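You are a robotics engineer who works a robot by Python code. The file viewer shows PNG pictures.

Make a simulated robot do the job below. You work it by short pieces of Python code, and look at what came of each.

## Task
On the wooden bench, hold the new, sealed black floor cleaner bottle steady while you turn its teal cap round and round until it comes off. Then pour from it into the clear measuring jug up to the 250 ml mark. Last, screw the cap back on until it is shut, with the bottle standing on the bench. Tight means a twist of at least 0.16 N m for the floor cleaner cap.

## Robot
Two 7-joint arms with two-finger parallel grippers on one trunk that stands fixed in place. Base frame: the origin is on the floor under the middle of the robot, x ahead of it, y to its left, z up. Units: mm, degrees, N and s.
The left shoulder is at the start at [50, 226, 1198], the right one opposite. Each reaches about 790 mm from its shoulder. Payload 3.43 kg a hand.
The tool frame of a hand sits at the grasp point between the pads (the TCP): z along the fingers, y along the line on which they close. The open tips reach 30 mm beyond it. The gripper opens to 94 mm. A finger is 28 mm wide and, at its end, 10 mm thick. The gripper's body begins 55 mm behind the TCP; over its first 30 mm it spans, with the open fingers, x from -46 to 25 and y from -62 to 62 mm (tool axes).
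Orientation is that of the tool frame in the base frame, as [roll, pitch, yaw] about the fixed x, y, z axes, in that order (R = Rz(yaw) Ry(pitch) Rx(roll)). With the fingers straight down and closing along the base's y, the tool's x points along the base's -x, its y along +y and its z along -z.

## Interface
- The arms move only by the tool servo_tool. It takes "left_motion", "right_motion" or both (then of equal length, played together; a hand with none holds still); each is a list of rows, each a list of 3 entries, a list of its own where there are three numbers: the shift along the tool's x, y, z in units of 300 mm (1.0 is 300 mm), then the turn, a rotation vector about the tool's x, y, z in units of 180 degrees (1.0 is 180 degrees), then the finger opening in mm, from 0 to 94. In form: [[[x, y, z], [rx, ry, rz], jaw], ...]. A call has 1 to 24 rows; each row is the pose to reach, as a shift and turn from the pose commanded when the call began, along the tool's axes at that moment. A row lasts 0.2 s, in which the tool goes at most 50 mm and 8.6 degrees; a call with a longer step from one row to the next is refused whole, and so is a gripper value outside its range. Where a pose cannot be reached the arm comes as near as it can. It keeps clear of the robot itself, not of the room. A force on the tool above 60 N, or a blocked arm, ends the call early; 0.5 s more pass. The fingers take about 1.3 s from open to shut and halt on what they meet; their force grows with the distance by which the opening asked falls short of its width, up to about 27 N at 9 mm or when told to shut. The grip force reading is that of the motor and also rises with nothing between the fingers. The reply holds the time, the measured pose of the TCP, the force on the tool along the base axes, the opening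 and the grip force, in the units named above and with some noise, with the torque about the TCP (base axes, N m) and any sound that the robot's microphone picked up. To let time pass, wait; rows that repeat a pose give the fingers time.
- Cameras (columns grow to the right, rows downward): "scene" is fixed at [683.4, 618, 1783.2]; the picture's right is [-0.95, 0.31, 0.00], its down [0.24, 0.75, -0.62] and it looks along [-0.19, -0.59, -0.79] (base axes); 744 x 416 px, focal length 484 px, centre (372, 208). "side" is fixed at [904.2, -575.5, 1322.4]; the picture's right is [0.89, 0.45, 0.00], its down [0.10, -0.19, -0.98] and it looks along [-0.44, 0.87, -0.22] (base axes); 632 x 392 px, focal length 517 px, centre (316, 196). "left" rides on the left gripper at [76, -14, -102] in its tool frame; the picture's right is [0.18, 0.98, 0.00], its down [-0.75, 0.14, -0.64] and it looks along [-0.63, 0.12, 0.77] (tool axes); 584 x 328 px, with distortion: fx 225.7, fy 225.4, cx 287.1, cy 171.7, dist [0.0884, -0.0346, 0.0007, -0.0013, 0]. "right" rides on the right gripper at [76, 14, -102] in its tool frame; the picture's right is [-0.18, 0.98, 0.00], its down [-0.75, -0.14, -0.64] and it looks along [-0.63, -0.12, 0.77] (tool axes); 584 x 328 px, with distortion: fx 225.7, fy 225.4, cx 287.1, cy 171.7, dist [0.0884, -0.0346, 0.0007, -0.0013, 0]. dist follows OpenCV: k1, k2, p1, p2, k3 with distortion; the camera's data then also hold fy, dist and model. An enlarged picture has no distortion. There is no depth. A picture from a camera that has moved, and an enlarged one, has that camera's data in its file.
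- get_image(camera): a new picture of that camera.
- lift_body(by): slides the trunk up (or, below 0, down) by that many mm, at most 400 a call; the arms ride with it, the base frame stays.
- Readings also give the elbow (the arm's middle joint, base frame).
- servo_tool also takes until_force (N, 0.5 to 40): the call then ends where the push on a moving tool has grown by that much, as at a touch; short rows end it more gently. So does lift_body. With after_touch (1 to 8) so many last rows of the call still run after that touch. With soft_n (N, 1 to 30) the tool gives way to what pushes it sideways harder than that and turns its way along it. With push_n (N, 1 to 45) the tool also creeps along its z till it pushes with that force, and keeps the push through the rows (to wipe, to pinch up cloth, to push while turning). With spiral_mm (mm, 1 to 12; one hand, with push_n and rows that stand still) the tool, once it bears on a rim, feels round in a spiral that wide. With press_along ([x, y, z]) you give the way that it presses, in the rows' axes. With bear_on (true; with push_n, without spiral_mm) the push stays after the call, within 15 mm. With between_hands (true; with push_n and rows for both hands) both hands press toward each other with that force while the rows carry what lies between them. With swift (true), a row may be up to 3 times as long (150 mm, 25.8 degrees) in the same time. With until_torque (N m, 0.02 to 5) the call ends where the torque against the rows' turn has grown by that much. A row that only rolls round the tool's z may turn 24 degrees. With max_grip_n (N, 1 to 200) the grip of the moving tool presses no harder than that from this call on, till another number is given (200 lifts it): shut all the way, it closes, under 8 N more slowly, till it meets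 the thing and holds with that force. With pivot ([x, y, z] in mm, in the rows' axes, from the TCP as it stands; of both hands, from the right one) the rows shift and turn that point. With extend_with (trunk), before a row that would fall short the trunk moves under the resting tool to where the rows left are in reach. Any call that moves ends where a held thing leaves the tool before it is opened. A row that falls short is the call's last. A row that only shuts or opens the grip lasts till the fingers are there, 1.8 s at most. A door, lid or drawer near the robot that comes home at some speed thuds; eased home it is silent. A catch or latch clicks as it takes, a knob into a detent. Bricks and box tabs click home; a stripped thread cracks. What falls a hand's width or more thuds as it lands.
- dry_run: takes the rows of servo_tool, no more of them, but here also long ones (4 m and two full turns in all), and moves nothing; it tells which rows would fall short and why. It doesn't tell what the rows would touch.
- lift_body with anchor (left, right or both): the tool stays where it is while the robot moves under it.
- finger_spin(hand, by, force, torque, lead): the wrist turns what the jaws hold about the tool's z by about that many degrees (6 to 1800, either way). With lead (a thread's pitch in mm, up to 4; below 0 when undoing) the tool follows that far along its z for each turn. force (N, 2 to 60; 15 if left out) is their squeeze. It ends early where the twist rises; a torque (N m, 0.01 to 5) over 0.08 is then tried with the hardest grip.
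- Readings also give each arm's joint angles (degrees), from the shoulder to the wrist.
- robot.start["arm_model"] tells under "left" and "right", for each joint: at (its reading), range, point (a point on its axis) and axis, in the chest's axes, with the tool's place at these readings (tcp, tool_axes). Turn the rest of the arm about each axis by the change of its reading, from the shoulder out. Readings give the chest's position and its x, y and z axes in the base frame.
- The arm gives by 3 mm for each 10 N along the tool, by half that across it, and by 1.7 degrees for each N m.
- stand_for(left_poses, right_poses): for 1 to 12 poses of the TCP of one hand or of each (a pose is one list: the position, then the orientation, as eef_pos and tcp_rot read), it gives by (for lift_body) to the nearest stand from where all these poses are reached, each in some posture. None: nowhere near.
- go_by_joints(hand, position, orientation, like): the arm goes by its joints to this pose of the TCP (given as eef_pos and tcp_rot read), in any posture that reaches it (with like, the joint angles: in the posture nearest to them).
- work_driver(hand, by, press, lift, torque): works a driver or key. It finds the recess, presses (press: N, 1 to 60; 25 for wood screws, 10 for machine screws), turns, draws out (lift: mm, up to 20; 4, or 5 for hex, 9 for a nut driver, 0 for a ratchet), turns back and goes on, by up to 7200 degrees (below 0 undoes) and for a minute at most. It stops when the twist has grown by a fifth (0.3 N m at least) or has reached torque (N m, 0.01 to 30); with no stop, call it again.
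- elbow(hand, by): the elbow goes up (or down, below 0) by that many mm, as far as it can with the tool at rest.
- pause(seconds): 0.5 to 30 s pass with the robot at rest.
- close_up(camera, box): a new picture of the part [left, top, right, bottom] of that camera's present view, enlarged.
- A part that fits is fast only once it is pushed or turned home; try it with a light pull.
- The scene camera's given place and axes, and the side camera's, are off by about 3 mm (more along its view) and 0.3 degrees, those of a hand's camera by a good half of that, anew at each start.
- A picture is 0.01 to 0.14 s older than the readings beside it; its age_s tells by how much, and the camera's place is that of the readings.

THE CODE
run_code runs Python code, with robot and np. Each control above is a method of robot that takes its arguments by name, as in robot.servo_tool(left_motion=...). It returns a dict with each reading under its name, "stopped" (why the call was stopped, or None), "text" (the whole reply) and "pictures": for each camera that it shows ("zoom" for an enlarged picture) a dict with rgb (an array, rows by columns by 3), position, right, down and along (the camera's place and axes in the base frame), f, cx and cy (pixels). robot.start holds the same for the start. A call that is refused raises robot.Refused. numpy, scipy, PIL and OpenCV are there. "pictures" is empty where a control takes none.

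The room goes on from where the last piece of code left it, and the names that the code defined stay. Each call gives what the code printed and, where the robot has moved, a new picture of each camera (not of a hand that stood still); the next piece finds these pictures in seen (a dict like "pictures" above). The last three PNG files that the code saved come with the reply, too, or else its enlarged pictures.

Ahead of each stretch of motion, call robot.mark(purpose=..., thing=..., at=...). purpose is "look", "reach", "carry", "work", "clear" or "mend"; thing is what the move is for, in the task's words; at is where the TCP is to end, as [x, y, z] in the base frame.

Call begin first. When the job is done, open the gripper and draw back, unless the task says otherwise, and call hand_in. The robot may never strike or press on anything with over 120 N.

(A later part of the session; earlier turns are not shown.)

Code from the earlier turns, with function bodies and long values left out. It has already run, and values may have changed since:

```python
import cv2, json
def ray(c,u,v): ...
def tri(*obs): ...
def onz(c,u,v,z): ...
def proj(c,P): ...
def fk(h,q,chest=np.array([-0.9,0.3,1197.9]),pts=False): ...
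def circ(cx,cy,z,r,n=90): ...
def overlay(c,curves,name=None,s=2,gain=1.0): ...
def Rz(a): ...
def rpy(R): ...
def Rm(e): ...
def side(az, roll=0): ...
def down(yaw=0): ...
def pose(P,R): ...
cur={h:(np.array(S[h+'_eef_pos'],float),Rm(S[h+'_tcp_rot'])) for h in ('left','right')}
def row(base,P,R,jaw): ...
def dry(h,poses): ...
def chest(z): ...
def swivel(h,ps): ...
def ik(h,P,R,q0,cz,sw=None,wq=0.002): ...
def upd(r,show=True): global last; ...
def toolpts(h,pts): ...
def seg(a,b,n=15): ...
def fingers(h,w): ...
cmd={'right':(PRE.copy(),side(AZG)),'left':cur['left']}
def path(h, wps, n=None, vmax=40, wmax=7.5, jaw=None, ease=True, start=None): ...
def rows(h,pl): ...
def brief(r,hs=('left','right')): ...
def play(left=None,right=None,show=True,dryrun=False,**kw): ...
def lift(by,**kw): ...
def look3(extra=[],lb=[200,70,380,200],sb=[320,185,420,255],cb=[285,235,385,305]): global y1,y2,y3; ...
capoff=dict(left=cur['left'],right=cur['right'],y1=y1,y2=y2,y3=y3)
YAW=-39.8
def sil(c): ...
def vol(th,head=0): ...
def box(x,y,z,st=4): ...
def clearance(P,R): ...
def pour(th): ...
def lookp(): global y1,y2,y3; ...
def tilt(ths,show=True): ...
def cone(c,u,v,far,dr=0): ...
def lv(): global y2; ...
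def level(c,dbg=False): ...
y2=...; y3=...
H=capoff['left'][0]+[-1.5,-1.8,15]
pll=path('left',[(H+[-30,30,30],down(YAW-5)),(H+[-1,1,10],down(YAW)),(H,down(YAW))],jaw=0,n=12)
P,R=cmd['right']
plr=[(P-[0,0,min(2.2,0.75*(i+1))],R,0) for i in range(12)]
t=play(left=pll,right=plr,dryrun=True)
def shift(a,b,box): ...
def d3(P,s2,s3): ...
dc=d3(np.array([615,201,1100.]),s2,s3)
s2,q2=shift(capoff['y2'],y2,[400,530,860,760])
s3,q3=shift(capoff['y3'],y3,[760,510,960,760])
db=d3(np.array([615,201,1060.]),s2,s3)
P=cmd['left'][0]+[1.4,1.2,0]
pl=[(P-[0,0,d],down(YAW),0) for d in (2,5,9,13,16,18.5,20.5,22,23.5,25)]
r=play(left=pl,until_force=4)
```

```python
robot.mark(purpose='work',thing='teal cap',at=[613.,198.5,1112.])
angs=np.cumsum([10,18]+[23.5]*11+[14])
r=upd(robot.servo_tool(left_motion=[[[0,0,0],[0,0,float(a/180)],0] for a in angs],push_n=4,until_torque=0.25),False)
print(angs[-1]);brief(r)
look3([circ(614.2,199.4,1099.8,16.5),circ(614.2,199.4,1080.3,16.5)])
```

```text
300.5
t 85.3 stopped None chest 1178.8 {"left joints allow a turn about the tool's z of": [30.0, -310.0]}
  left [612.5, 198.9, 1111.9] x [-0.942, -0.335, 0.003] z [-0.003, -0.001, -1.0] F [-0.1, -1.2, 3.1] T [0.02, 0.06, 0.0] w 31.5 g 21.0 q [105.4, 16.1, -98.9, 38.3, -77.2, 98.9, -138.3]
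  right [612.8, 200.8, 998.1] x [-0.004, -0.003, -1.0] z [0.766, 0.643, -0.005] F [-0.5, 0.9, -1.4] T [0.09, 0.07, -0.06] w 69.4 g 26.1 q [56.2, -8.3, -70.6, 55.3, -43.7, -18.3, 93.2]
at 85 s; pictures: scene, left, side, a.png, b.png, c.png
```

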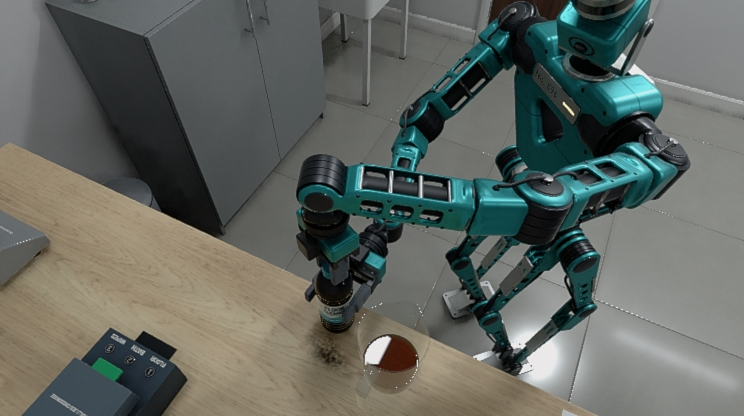

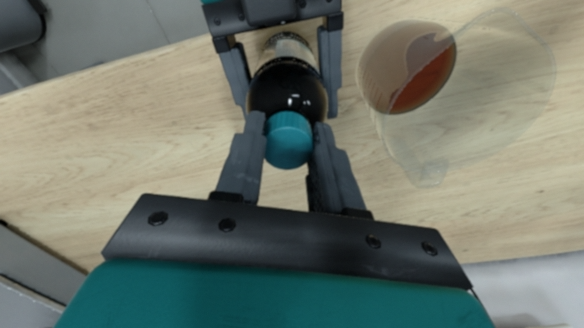

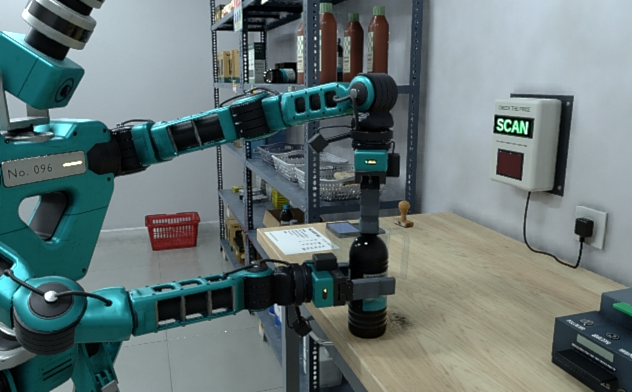

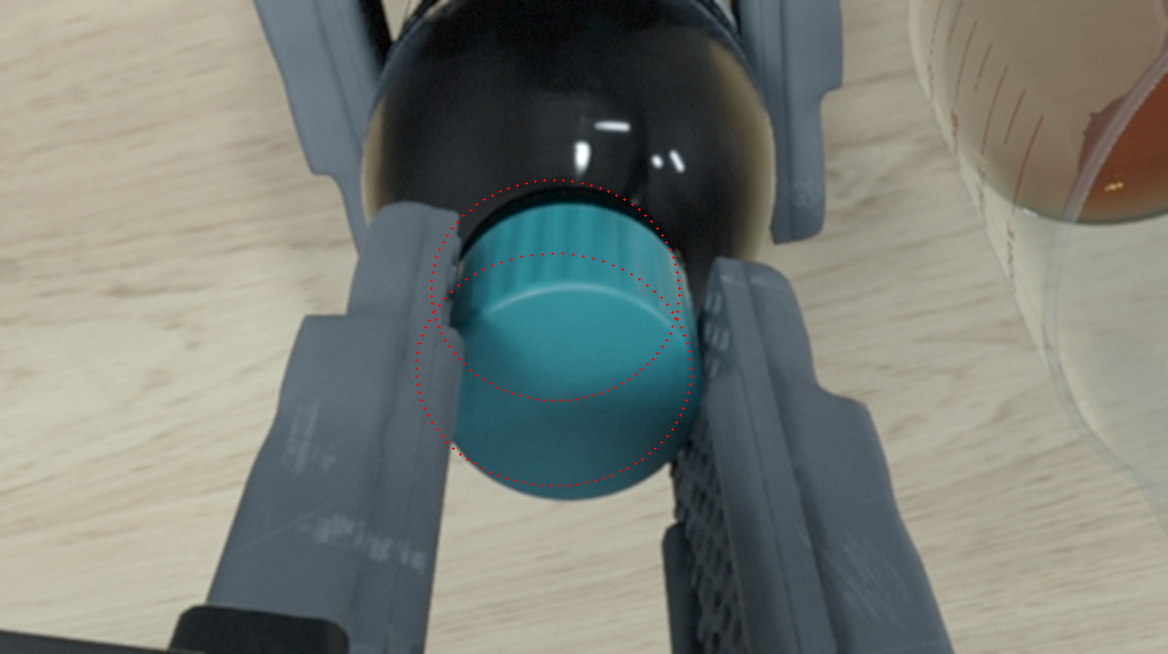

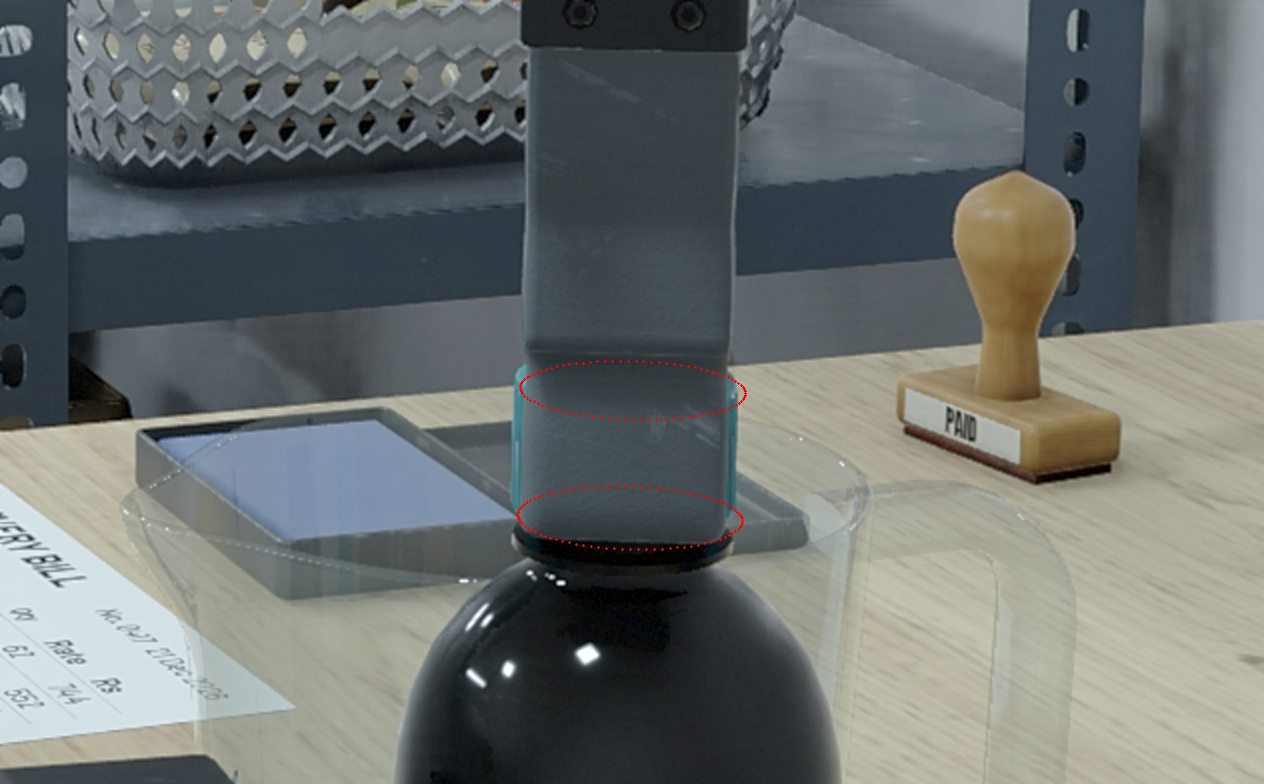

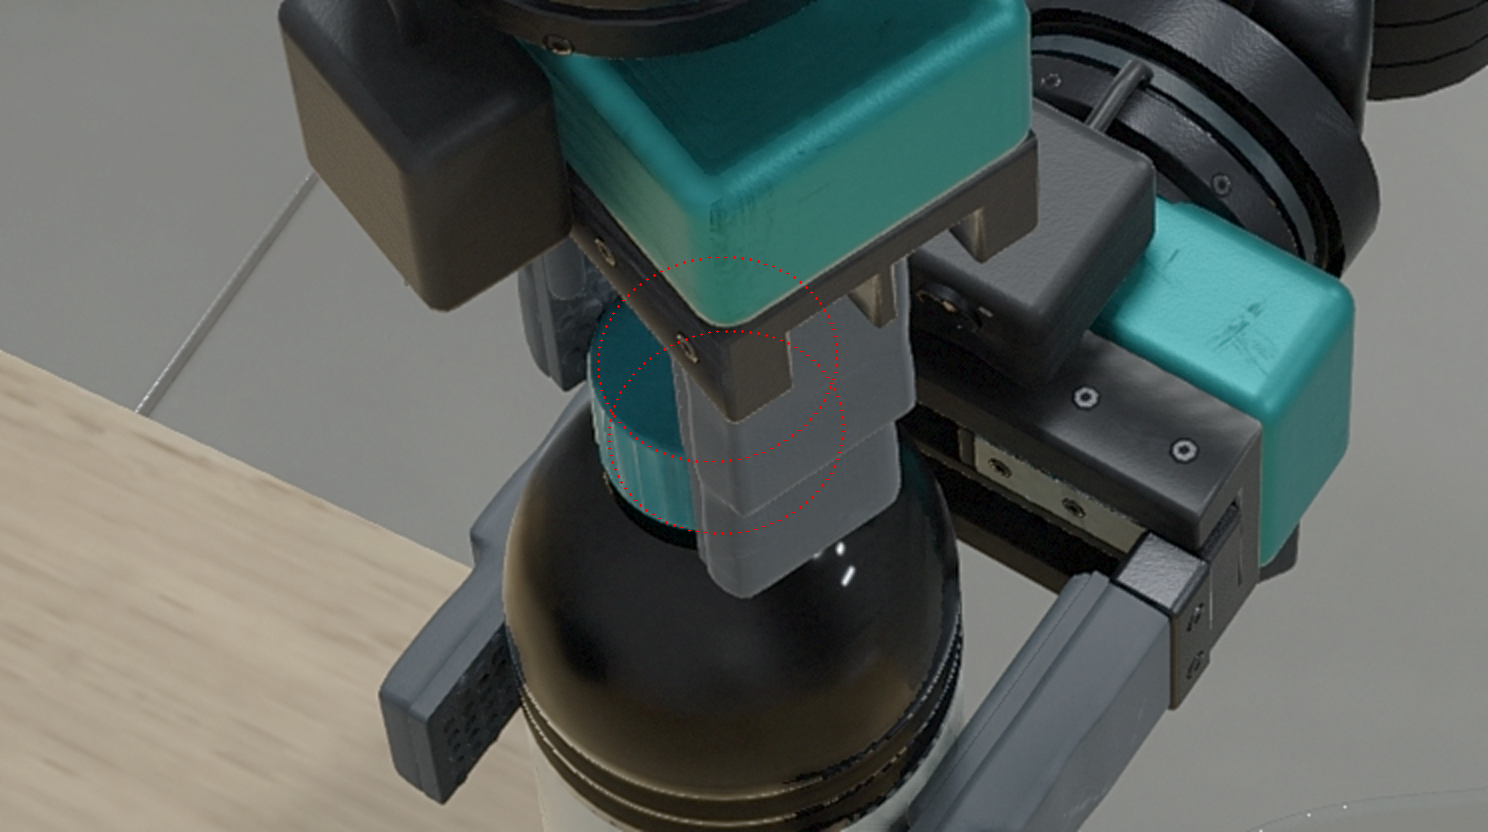

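```python
rb=robot.get_image(camera='right')['pictures']['right']
r=upd(robot.finger_spin(hand='left',by=300,force=22,torque=0.3,lead=3.2))
look3([circ(614.2,199.4,1099.8,16.5),circ(614.2,199.4,1080.3,16.5)])
```

```text
clock: 104.0
left_eef_pos: [611.0, 200.3, 1111.8]
left_tcp_rot: [-179.9, -0.2, -61.2]
left_contact_force: [-0.5, -0.6, 1.0]
left_mean force: [-0.28, 0.83, 0.17]
left_torque: [0.01, 0.01, 0.02]
left_grip_width: 49.2
left_gripper_force: 0.0
left_joint angles: [104.6, 17.0, -96.4, 40.0, -79.4, 99.2, -38.2]
left_elbow: [336.8, 298.3, 1249.3]
right_eef_pos: [613.7, 201.0, 997.5]
right_tcp_rot: [-176.2, 89.6, -136.1]
right_contact_force: [-0.5, 0.1, -0.2]
right_mean force: [0.13, -0.8, 0.16]
right_torque: [0.0, 0.05, -0.01]
right_grip_width: 69.4
right_gripper_force: 25.8
right_joint angles: [56.3, -8.2, -70.7, 55.5, -43.5, -18.3, 93.1]
right_elbow: [301.0, -163.5, 1019.0]
trunk travel left (down, up): [-206.0, 61.0]
chest position: [-0.2, -0.3, 1178.8]
chest axes: [[1.0, 0.0, 0.0001], [0.0, 1.0, 0.0001], [-0.0001, -0.0001, 1.0]]
fingers rolled: 140.0
strokes: 4
stopped: the twist at the wrist rose to the torque asked for
at 104 s; pictures: scene, right, left, side, a.png, b.png, c.png
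```

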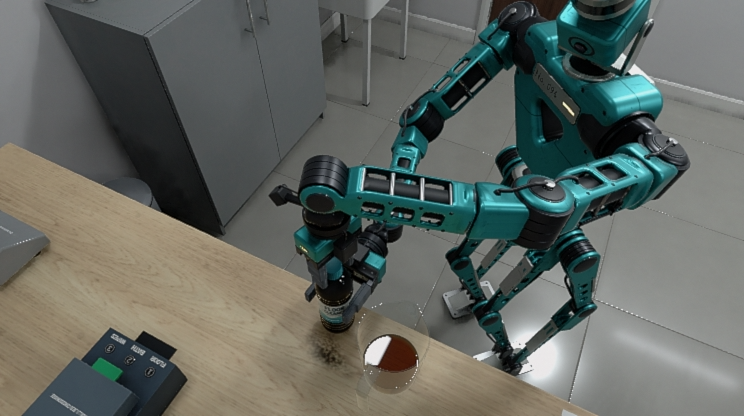

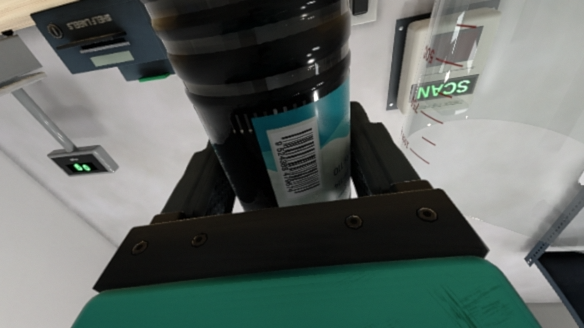

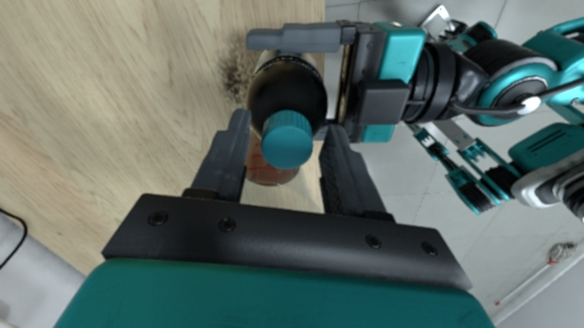

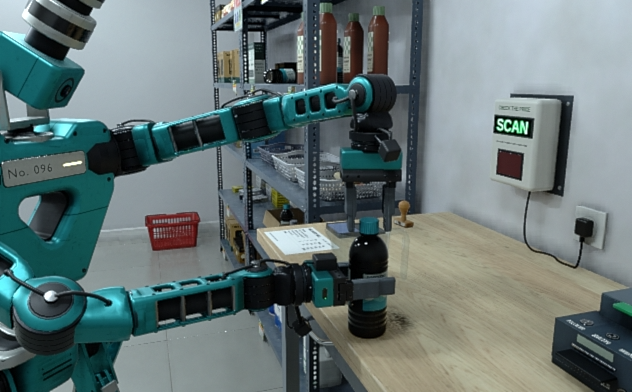

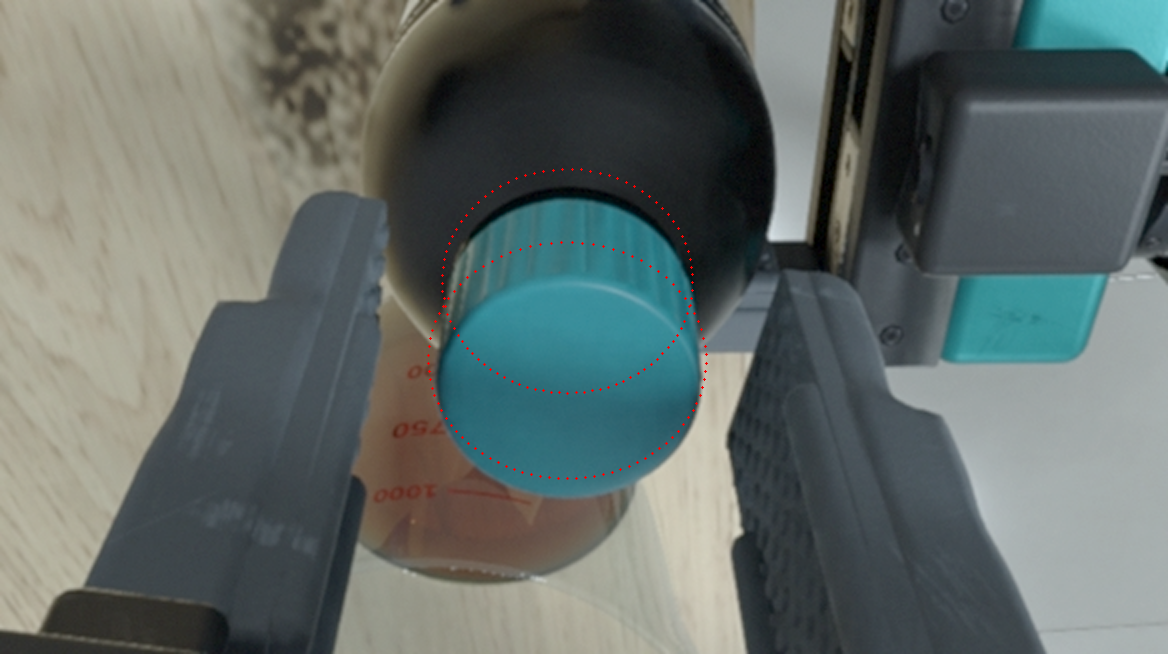

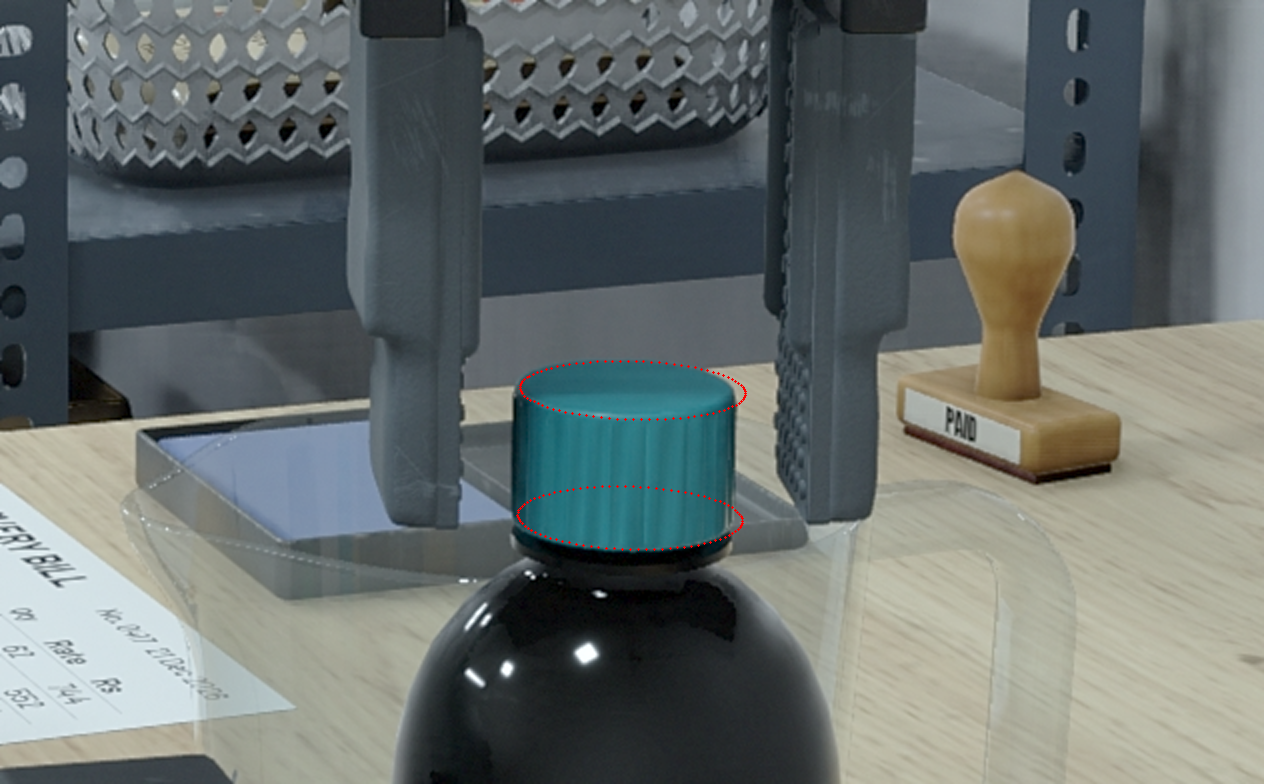

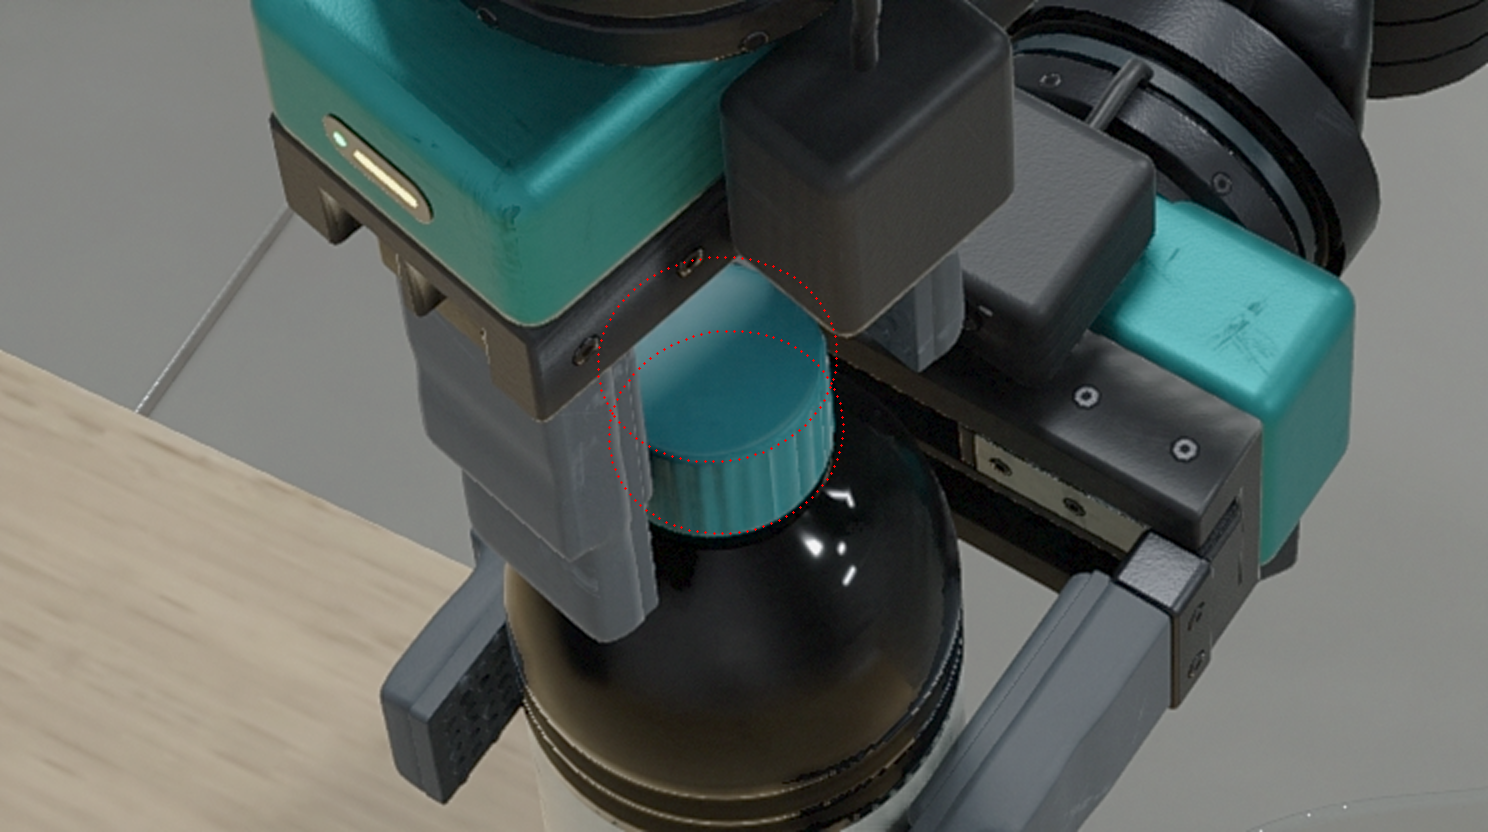

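```python
for h in cmd: cmd[h]=cur[h]
Pl,Rl=cur['left'];Pr,Rr=cur['right']
end=Pr-Rr[:,2]*125-Rr[:,1]*5+[0,0,20]
robot.mark(purpose='clear',thing='floor cleaner bottle',at=end.tolist())
plr=[(Pr,Rr,88)]*4+path('right',[(Pr-Rr[:,2]*60+[0,0,4],Rr),(end,Rr)],n=8,jaw=88)
pll=path('left',[(Pl+[0,0,40],Rl),(Pl+[-30,10,75],Rl),(Pl+[-140,60,120],Rl)],n=12,jaw=70)
t=play(left=pll,right=plr,dryrun=True);print(t)
if 'every row' in t: r=play(left=pll,right=plr)
y2=robot.close_up(camera='side',box=[300,205,440,345])['pictures']['zoom']
y3=robot.close_up(camera='scene',box=[280,245,460,410])['pictures']['zoom']
y1=robot.close_up(camera='right',box=[230,0,480,140])['pictures']['zoom']
```

```text
every row is in reach
t 107.7 stopped None chest 1178.4 {"left joints allow a turn about the tool's z of": [150.0, -210.0], "right joints allow a turn about the tool's z of": [140.0, -330.0]}
  left [472.7, 261.3, 1231.7] x [0.485, -0.875, 0.002] z [0.002, -0.001, -1.0] F [-0.9, 0.8, 0.6] T [0.02, 0.01, -0.01] w 70.2 g 0.1 q [128.8, 41.8, -104.2, 78.4, -64.2, 107.4, -24.1]
  right [522.0, 116.1, 1018.0] x [-0.004, -0.006, -1.0] z [0.765, 0.644, -0.007] F [-0.8, -0.4, 0.0] T [0.0, 0.01, 0.0] w 87.6 g 0.2 q [53.5, 15.5, -77.9, 97.6, -27.2, -36.9, 81.0]
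at 108 s; pictures: scene, right, left, side, 160_zoom.png, 161_zoom.png, 162_zoom.png
```

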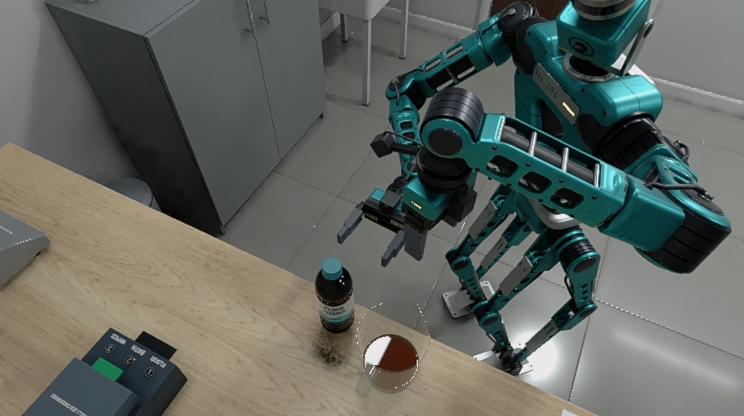

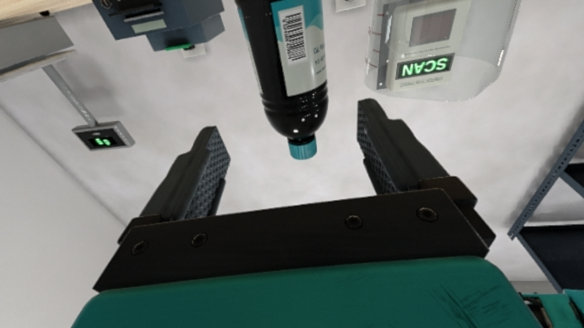

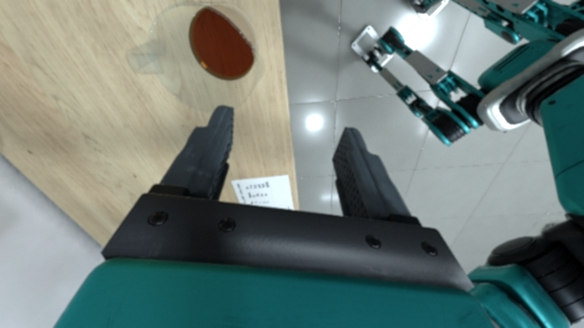

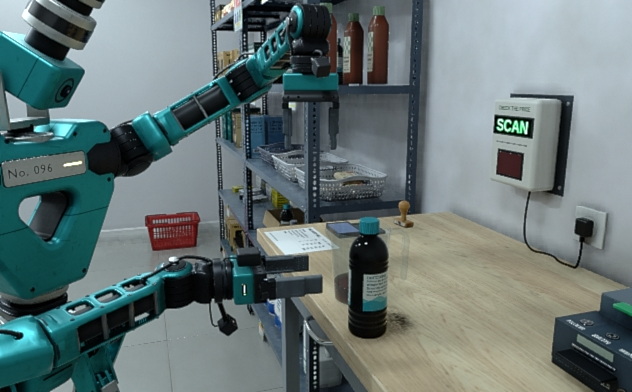

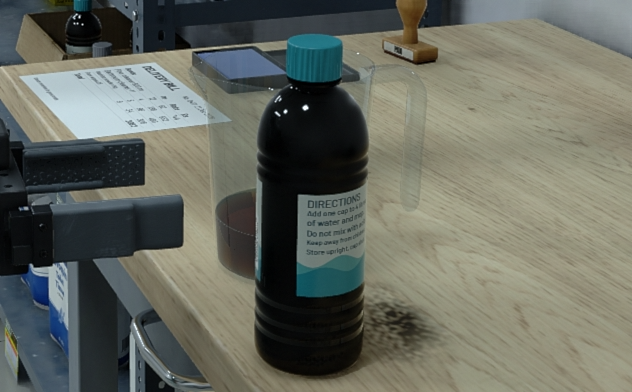

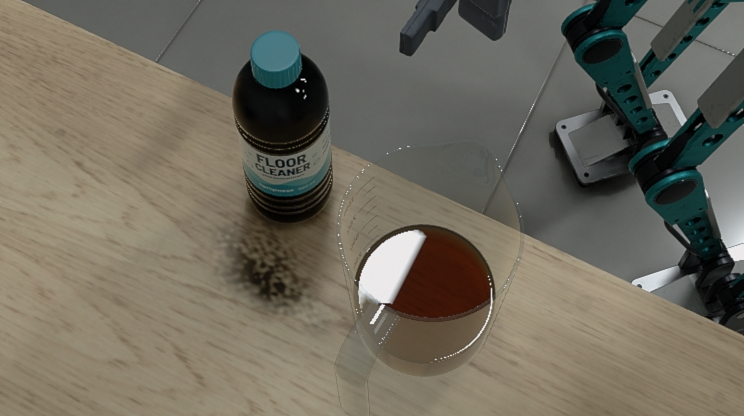

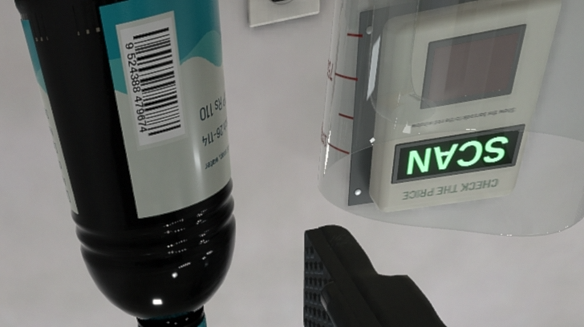

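Request:
hand_in()

```text
Handed in.
```

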